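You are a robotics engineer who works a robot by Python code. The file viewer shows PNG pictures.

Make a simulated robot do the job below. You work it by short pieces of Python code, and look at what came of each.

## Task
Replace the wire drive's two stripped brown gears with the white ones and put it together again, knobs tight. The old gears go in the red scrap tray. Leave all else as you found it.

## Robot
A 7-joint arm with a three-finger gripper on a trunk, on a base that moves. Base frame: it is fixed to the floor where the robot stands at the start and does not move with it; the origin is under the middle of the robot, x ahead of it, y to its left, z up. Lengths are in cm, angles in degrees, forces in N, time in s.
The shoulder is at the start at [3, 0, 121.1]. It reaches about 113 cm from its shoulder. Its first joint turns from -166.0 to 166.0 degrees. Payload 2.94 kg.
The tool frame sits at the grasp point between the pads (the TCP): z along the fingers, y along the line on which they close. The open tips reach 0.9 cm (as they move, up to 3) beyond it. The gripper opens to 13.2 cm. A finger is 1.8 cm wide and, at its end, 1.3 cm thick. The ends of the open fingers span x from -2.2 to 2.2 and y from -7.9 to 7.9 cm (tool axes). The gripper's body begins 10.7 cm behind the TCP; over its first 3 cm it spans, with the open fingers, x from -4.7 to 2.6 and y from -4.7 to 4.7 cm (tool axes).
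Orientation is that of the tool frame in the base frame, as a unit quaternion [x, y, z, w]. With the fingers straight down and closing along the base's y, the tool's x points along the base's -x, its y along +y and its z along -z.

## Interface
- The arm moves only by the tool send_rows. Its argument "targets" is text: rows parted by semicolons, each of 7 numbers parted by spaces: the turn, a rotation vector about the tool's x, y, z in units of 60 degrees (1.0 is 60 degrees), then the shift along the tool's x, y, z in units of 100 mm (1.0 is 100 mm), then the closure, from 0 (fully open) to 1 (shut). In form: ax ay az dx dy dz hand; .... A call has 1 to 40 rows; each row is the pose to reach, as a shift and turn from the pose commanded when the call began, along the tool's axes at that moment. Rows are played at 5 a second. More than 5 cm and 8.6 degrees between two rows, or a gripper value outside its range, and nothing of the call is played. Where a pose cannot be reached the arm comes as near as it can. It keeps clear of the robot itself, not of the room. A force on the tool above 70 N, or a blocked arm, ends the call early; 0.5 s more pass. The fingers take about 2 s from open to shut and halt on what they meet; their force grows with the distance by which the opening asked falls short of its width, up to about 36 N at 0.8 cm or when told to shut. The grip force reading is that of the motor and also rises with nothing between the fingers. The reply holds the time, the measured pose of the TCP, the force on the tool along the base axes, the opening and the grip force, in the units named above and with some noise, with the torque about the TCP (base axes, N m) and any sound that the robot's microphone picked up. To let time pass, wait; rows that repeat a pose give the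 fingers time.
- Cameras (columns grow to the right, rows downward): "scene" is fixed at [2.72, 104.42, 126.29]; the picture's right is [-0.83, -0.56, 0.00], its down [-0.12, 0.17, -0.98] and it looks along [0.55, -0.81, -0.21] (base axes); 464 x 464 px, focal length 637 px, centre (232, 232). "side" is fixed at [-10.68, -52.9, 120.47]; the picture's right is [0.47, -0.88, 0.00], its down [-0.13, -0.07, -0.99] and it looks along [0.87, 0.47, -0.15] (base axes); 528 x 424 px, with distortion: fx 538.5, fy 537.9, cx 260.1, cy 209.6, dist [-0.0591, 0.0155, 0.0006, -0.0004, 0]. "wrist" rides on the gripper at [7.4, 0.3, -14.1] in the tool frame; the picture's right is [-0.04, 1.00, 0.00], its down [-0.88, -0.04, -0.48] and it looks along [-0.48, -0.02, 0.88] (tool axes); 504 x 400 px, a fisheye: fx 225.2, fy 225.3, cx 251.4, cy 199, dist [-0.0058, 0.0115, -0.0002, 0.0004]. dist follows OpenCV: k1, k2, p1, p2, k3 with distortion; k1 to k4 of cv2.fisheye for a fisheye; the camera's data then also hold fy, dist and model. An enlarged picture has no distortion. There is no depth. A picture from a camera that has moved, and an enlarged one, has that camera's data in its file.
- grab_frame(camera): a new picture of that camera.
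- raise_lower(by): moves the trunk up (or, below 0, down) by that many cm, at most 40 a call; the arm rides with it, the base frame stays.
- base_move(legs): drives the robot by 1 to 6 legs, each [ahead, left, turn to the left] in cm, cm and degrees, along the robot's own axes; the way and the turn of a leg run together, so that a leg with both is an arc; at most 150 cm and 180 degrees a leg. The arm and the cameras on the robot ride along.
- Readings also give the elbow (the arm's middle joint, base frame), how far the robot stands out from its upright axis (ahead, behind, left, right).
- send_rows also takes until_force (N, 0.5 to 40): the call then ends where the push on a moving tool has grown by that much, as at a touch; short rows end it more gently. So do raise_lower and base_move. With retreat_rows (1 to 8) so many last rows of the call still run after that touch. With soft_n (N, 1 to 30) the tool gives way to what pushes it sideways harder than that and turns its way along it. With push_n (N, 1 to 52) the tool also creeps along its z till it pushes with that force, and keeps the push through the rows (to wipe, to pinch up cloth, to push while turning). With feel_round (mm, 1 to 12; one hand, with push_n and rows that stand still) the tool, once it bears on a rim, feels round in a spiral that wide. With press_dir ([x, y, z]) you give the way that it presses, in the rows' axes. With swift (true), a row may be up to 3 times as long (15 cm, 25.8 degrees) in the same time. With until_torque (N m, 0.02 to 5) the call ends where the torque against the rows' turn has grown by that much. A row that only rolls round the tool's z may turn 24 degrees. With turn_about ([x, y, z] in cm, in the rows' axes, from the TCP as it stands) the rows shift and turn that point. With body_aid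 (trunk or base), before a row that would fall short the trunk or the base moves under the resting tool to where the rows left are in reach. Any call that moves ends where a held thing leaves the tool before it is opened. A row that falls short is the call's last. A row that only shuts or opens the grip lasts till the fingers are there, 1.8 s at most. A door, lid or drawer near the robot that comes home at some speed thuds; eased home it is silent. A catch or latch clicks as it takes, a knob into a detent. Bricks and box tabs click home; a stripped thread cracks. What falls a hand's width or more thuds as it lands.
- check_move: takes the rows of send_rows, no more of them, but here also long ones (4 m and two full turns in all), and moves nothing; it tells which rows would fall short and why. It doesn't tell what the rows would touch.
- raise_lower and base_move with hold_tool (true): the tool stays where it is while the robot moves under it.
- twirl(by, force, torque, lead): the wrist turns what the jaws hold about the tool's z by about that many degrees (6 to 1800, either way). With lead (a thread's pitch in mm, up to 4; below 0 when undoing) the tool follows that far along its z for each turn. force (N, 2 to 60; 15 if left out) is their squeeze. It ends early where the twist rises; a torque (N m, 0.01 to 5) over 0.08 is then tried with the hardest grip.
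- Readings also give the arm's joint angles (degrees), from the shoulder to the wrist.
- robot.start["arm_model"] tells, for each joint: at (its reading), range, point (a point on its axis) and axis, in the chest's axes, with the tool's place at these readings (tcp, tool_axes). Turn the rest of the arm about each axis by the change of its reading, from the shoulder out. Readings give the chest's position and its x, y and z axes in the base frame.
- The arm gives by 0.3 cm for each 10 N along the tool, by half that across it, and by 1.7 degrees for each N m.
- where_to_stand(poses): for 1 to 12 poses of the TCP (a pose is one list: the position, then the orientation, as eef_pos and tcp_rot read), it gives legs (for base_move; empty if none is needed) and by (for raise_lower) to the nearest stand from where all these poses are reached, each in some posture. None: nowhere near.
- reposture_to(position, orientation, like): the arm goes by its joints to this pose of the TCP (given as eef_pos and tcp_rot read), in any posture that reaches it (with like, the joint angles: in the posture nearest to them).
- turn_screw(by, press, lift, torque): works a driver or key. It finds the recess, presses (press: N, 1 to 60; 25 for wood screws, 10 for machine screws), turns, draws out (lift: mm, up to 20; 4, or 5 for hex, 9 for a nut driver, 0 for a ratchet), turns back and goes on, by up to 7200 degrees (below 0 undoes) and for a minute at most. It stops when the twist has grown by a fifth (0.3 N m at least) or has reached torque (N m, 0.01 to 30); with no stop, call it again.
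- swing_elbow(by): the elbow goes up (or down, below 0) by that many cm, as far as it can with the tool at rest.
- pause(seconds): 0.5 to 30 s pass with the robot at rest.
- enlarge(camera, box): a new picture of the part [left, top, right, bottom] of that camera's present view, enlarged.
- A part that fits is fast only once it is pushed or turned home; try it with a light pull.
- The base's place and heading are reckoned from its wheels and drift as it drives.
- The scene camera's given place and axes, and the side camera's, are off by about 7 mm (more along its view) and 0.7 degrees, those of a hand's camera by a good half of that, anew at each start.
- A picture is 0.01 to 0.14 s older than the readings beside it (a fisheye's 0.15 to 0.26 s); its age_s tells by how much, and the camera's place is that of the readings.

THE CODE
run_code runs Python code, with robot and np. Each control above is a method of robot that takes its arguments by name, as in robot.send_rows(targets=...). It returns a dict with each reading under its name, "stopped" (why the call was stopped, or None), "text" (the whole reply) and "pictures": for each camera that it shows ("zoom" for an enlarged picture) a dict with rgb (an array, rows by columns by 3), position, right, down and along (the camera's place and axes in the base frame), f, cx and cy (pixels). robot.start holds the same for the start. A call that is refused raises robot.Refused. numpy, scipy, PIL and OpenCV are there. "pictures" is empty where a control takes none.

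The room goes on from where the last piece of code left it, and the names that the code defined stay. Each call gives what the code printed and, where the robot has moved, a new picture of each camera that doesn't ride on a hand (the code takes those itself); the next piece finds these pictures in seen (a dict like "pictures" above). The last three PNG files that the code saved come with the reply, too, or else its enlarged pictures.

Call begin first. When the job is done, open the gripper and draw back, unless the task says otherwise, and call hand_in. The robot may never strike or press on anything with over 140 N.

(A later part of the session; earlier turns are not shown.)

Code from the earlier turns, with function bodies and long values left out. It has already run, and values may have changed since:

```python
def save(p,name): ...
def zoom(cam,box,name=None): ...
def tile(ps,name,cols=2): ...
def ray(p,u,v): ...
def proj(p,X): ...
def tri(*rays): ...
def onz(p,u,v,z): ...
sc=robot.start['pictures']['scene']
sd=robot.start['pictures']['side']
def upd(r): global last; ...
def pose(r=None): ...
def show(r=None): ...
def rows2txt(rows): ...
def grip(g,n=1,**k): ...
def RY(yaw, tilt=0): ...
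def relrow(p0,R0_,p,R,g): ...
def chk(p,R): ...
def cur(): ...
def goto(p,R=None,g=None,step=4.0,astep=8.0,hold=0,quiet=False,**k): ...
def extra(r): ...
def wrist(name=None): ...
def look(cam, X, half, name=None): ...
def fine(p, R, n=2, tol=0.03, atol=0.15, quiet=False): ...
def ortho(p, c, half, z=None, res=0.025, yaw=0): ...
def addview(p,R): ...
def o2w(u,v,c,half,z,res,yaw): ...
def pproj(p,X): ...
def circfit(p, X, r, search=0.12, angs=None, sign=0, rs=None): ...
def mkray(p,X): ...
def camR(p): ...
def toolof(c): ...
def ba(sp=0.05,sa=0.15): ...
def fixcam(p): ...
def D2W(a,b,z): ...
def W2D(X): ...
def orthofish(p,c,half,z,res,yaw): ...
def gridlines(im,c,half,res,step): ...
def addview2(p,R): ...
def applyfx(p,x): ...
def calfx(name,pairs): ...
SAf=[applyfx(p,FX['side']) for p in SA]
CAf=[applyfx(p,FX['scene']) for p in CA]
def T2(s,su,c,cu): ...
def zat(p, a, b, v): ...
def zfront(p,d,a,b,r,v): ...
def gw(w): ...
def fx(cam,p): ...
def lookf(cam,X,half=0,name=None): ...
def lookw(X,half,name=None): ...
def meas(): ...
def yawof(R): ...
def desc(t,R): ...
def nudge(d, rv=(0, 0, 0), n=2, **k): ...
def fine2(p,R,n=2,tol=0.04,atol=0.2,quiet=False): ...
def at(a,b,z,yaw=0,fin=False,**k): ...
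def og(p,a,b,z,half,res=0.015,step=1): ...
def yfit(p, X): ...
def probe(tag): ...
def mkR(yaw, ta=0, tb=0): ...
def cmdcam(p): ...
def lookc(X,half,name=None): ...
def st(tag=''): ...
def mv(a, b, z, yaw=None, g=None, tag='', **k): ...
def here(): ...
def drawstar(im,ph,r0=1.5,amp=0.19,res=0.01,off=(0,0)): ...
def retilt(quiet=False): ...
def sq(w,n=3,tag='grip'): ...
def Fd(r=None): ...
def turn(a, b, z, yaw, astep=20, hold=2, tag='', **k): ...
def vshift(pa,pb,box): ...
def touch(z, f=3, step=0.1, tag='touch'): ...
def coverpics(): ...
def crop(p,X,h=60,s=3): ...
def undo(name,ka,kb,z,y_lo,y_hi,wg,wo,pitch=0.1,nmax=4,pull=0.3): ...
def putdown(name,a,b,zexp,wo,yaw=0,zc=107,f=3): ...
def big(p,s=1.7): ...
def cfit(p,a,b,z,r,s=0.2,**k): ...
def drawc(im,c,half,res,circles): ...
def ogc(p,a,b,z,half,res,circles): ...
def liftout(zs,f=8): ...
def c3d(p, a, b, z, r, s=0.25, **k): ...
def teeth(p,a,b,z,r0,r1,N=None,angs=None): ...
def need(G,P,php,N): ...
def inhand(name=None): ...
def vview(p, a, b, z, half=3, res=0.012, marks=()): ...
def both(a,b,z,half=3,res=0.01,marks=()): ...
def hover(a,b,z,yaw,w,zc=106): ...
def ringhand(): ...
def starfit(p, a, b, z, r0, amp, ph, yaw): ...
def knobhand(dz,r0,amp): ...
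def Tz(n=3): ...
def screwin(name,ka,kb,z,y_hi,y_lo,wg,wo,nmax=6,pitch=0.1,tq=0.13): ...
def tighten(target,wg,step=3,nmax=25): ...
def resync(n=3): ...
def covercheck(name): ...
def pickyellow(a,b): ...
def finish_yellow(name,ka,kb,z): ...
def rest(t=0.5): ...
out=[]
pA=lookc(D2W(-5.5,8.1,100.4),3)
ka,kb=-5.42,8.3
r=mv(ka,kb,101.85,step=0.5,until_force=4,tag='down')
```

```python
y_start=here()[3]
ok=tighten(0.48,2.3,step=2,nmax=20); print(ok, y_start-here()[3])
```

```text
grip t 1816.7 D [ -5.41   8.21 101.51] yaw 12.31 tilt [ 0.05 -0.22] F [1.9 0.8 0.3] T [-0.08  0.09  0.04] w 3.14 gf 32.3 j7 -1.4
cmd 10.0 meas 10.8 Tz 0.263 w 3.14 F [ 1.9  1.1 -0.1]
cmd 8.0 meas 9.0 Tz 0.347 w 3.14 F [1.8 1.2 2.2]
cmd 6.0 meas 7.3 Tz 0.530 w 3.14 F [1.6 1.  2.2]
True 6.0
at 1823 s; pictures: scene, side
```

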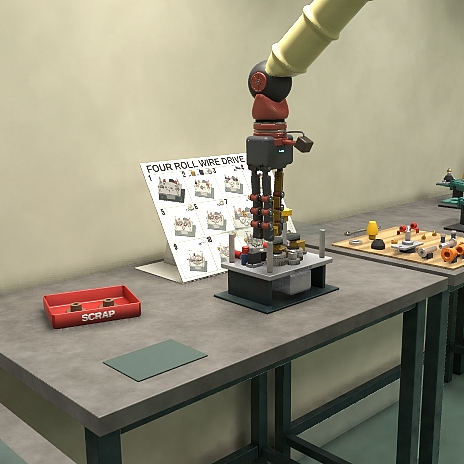

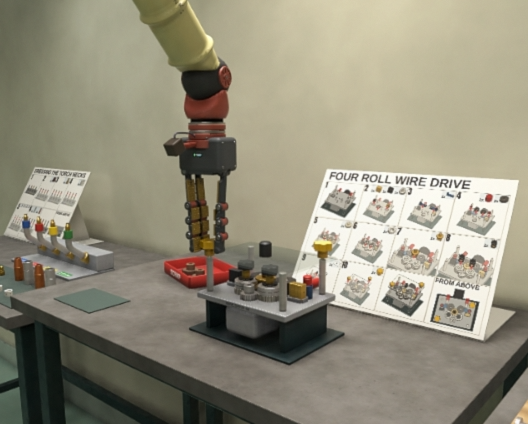

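```python
sq(4.4,1,'open')
a,b,z,y=here()
mv(a,b,104.8,step=0.8,until_force=4,tag='up')
mv(a,b,110,0,tag='up2')
mv(-6,0,112,0,tag='look',hold=3)
grip(0.0)
print(type(SAf),type(CAf), SAf.keys() if isinstance(SAf,dict) else len(SAf))
s1=lookf('side',D2W(0,0,95),13); c1=lookf('scene',D2W(0,0,95),13)
from PIL import Image
def rs(p,h=640):
    im=Image.fromarray(np.asarray(p['rgb'])); return np.asarray(im.resize((int(im.width*h/im.height),h),Image.LANCZOS))
Image.fromarray(np.hstack([rs(SAf),rs(s1)])).save('a.png')
Image.fromarray(np.hstack([rs(CAf),rs(c1)])).save('b.png')
w1=lookc(D2W(0,0,95),13)
Image.fromarray(rs(w1,900)).save('c.png')
```

```text
open t 1824.7 D [ -5.34   8.12 101.56] yaw 6.36 tilt [-0.23 -0.04] F [ 0.2 -0.4  0.2] T [-0.02 -0.01 -0.02] w 4.41 gf 0.0 j7 4.6
up t 1826.3 D [ -5.35   8.13 104.69] yaw 6.36 tilt [-0.11 -0.02] F [-0.9  0.   0.1] T [-0.01 -0.   -0.02] w 4.41 gf 0.1 j7 4.5
up2 t 1827.2 D [ -5.44   8.19 109.86] yaw 0.49 tilt [0.11 0.01] F [-0.1  0.6 -0.4] T [-0.    0.01 -0.01] w 4.41 gf 0.1 j7 10.4
look t 1829.5 D [ -6.04  -0.15 111.83] yaw 0.61 tilt [0.11 0.01] F [-0.1  0.   0.3] T [-0.03  0.03 -0.01] w 4.41 gf 0.0 j7 2.8
<class 'list'> <class 'list'> 2
Traceback (most recent call last):
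  File "code112", line 12, in <module>
    Image.fromarray(np.hstack([rs(SAf),rs(s1)])).save('a.png')
                               ~~^^^^^
  File "code112", line 11, in rs
    im=Image.fromarray(np.asarray(p['rgb'])); return np.asarray(im.resize((int(im.width*h/im.height),h),Image.LANCZOS))
                                  ~^^^^^^^
TypeError: list indices must be integers or slices, not str
at 1831 s; pictures: scene, side, 2321_zoom.png, 2322_zoom.png
```

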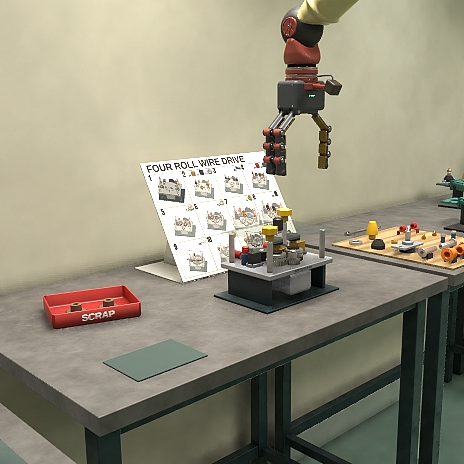

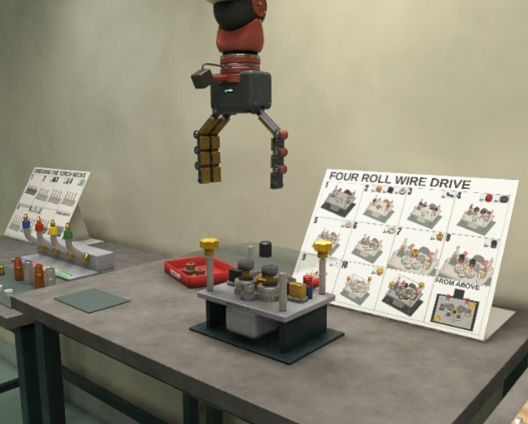

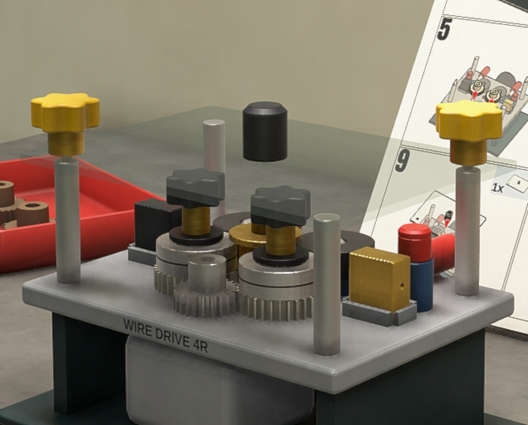

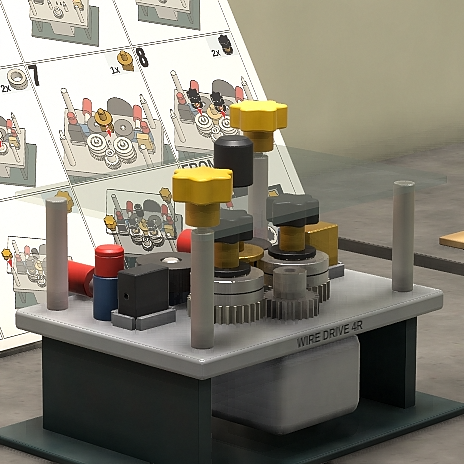

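```python
import cv2
def warp_to(ref,p):
    # same fixed camera: map p into ref's pixel grid
    s=p['f']/ref['f']; H,W=ref['rgb'].shape[:2]
    M=np.array([[s,0,p['cx']-s*ref['cx']],[0,s,p['cy']-s*ref['cy']]])
    return cv2.warpAffine(np.asarray(p['rgb']),M,(W,H),flags=cv2.INTER_CUBIC|cv2.WARP_INVERSE_MAP)
def samebox(cam,ref):
    base={'side':sd,'scene':sc}[cam]; H,W=ref['rgb'].shape[:2]
    s=base['f']/ref['f']; u=base['cx']+(W/2-ref['cx'])*s; v=base['cy']+(H/2-ref['cy'])*s
    hw=W/2*s*1.08; hh=H/2*s*1.08
    return zoom(cam,[int(round(u-hw)),int(round(v-hh)),int(round(u+hw)),int(round(v+hh))])
rows=[]
for nm,L,cam in (('a.png',SAf,'side'),('b.png',CAf,'scene')):
    rows=[]
    for ref in L:
        p=samebox(cam,ref); rows.append(np.hstack([np.asarray(ref['rgb']),warp_to(ref,p)]))
    Image.fromarray(np.vstack(rows)).save(nm)
w1=lookc(D2W(0,0,95),13)
Image.fromarray(rs(w1,900)).save('c.png')
```

```text
at 1831 s; pictures: a.png, b.png, c.png
```

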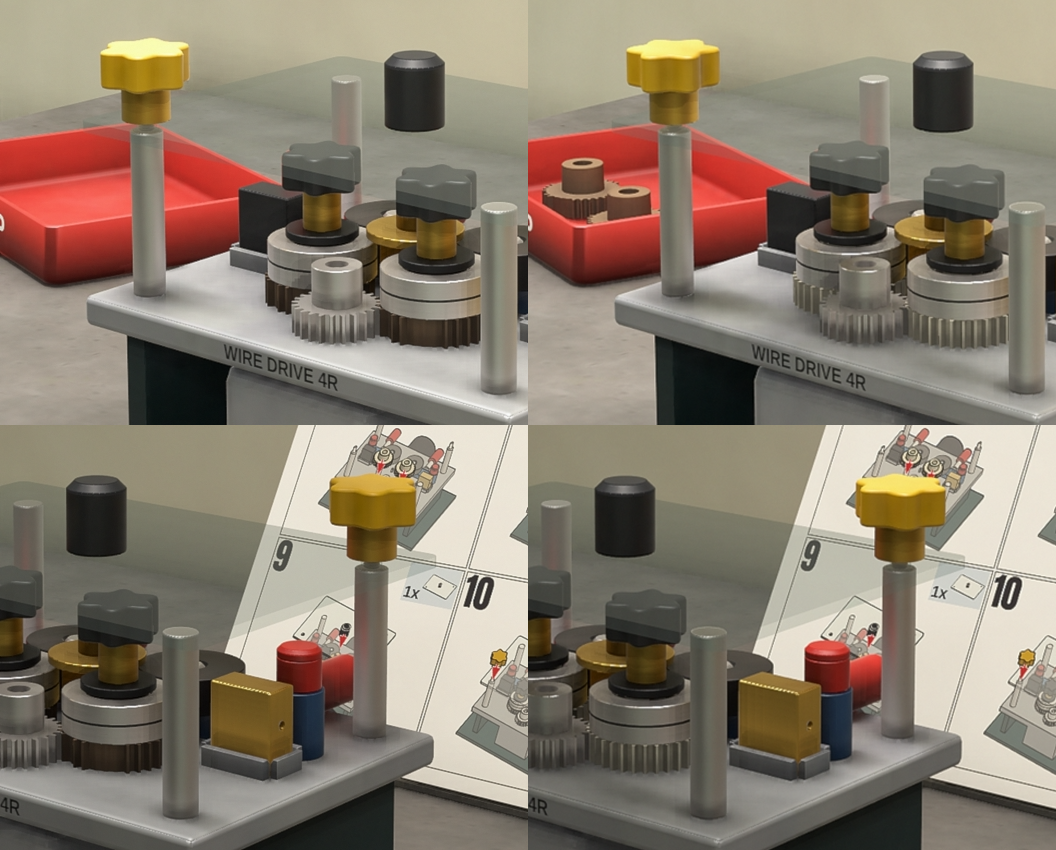

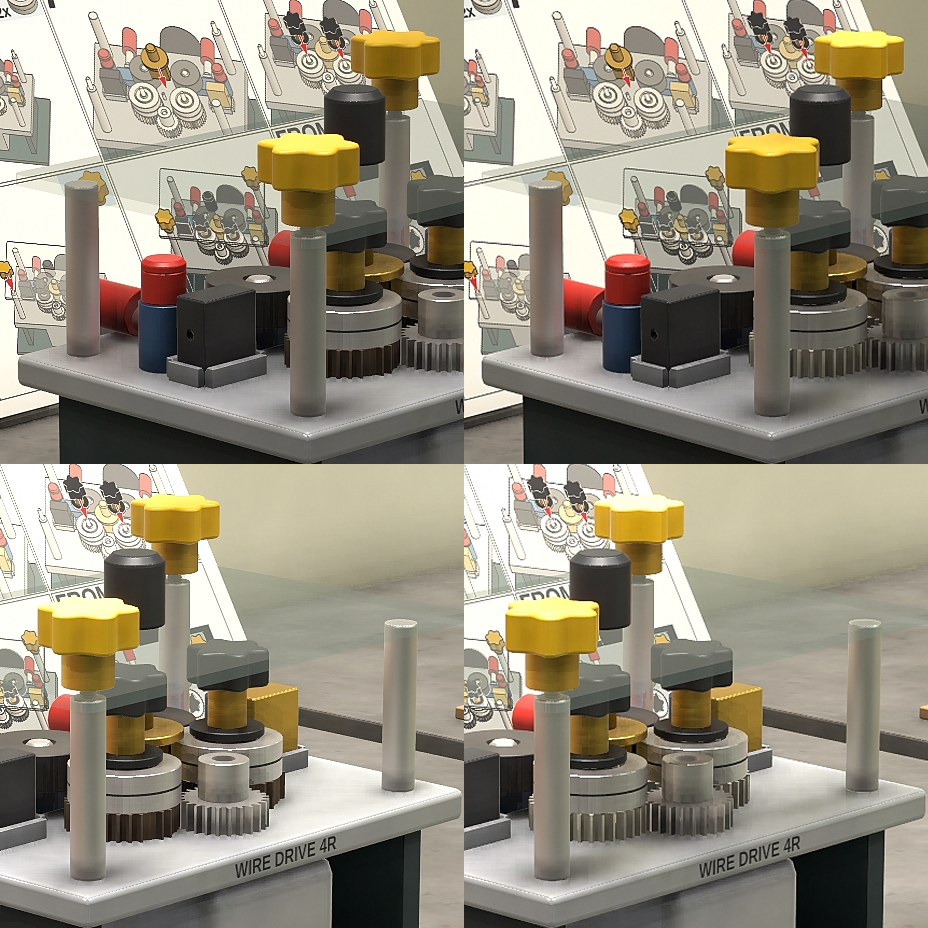

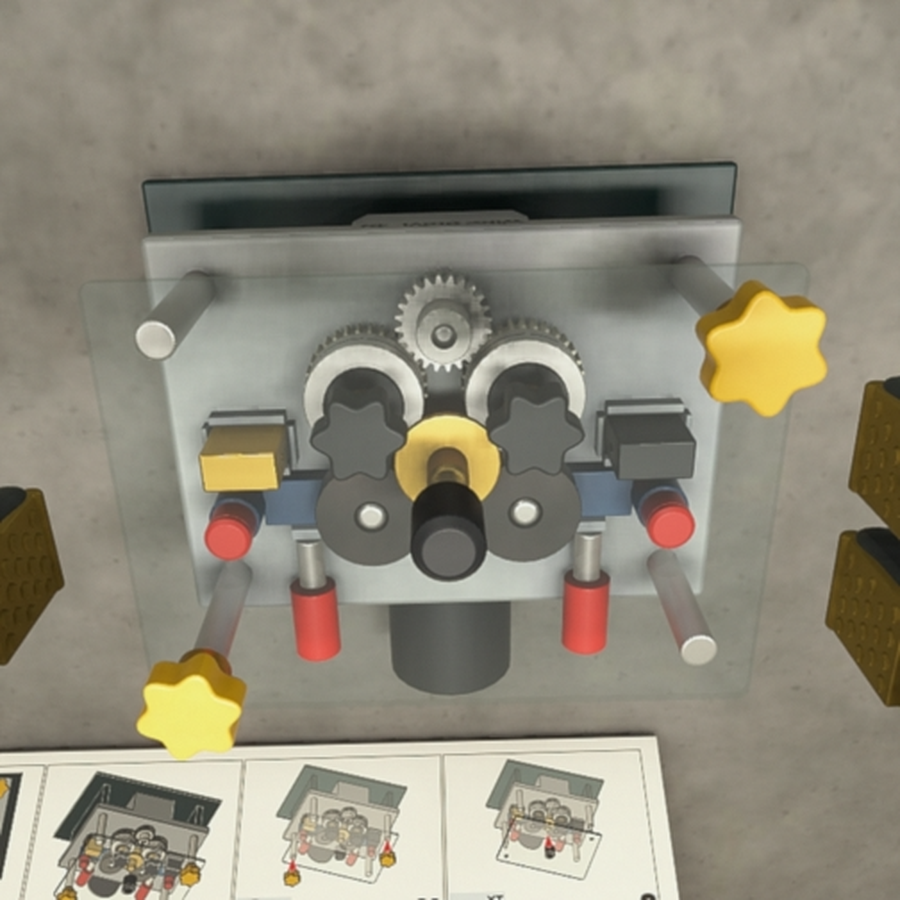

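```python
mv(-10,-5,117,0,tag='back1')
mv(-22,-8,118,0,tag='back2',hold=3)
grip(0.0); rest(1.0); st('end')
A=robot.grab_frame(camera='scene')['pictures']['scene']; B=robot.grab_frame(camera='side')['pictures']['side']
S=robot.start['pictures']
Image.fromarray(np.hstack([np.asarray(S['scene']['rgb']),np.asarray(A['rgb'])])).save('a.png')
Image.fromarray(np.hstack([np.asarray(S['side']['rgb']),np.asarray(B['rgb'])])).save('b.png')
t=zoom('scene',[30,250,160,380]); Image.fromarray(rs(t,600)).save('c.png')
```

```text
back1 t 1832.3 D [ -9.75  -5.19 116.69] yaw 0.49 tilt [-0.03  0.23] F [-0.1 -0.9  0.9] T [0.03 0.04 0.01] w 13.18 gf 0.1 j7 -2.2
back2 t 1834.0 D [-22.01  -8.16 117.64] yaw 0.49 tilt [-0.13  0.1 ] F [-0.3  0.3  0. ] T [0.   0.   0.03] w 13.18 gf 0.0 j7 -6.2
end t 1835.3 D [-21.97  -8.06 117.69] yaw 0.61 tilt [-0.01  0.11] F [0.  0.1 0. ] T [-0.01 -0.02  0.02] w 13.18 gf 0.1 j7 -6.2
at 1835 s; pictures: scene, side, a.png, b.png, c.png
```

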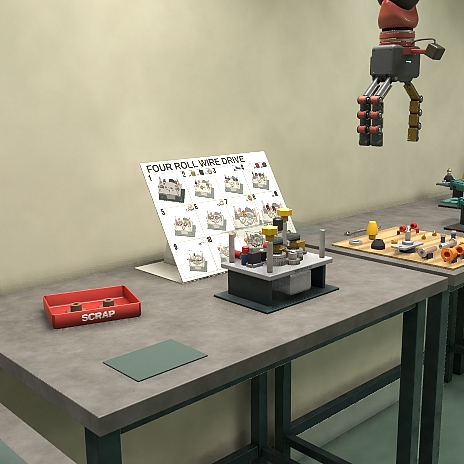

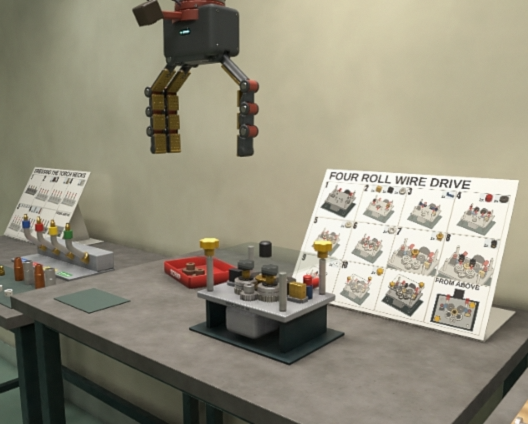

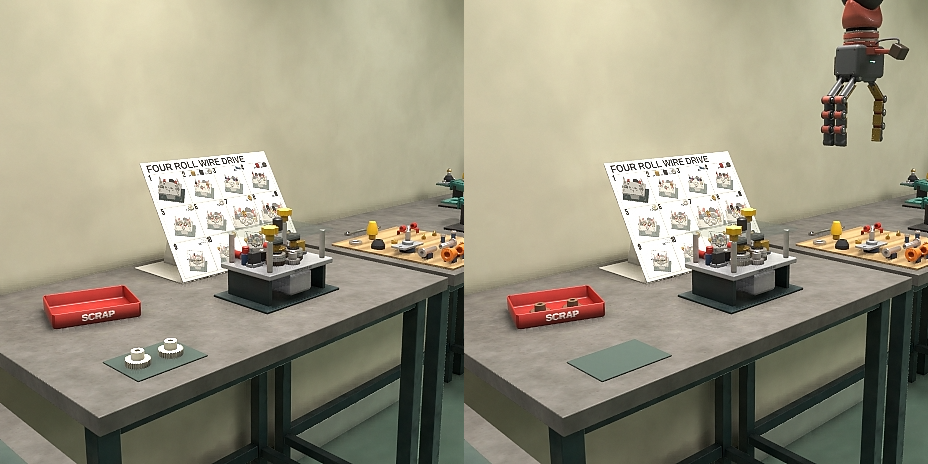

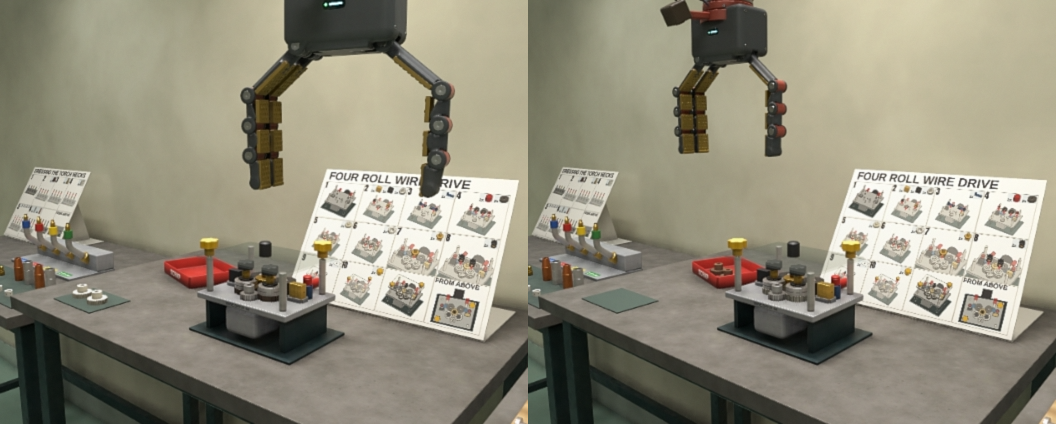

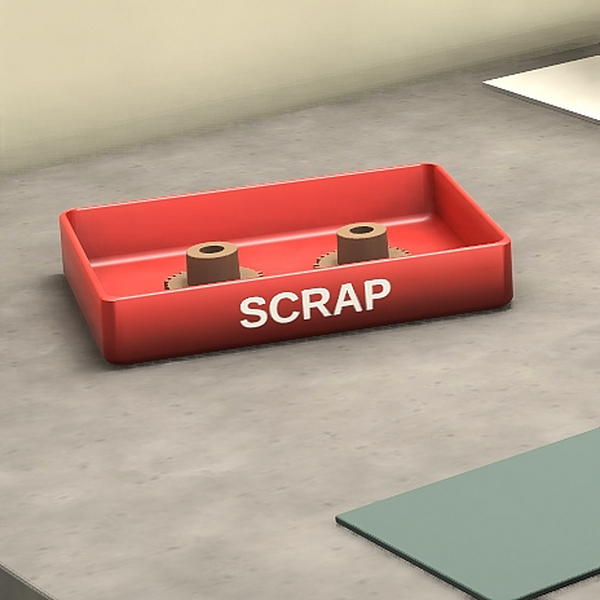

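Request:
hand_in()

```text
Handed in.
```

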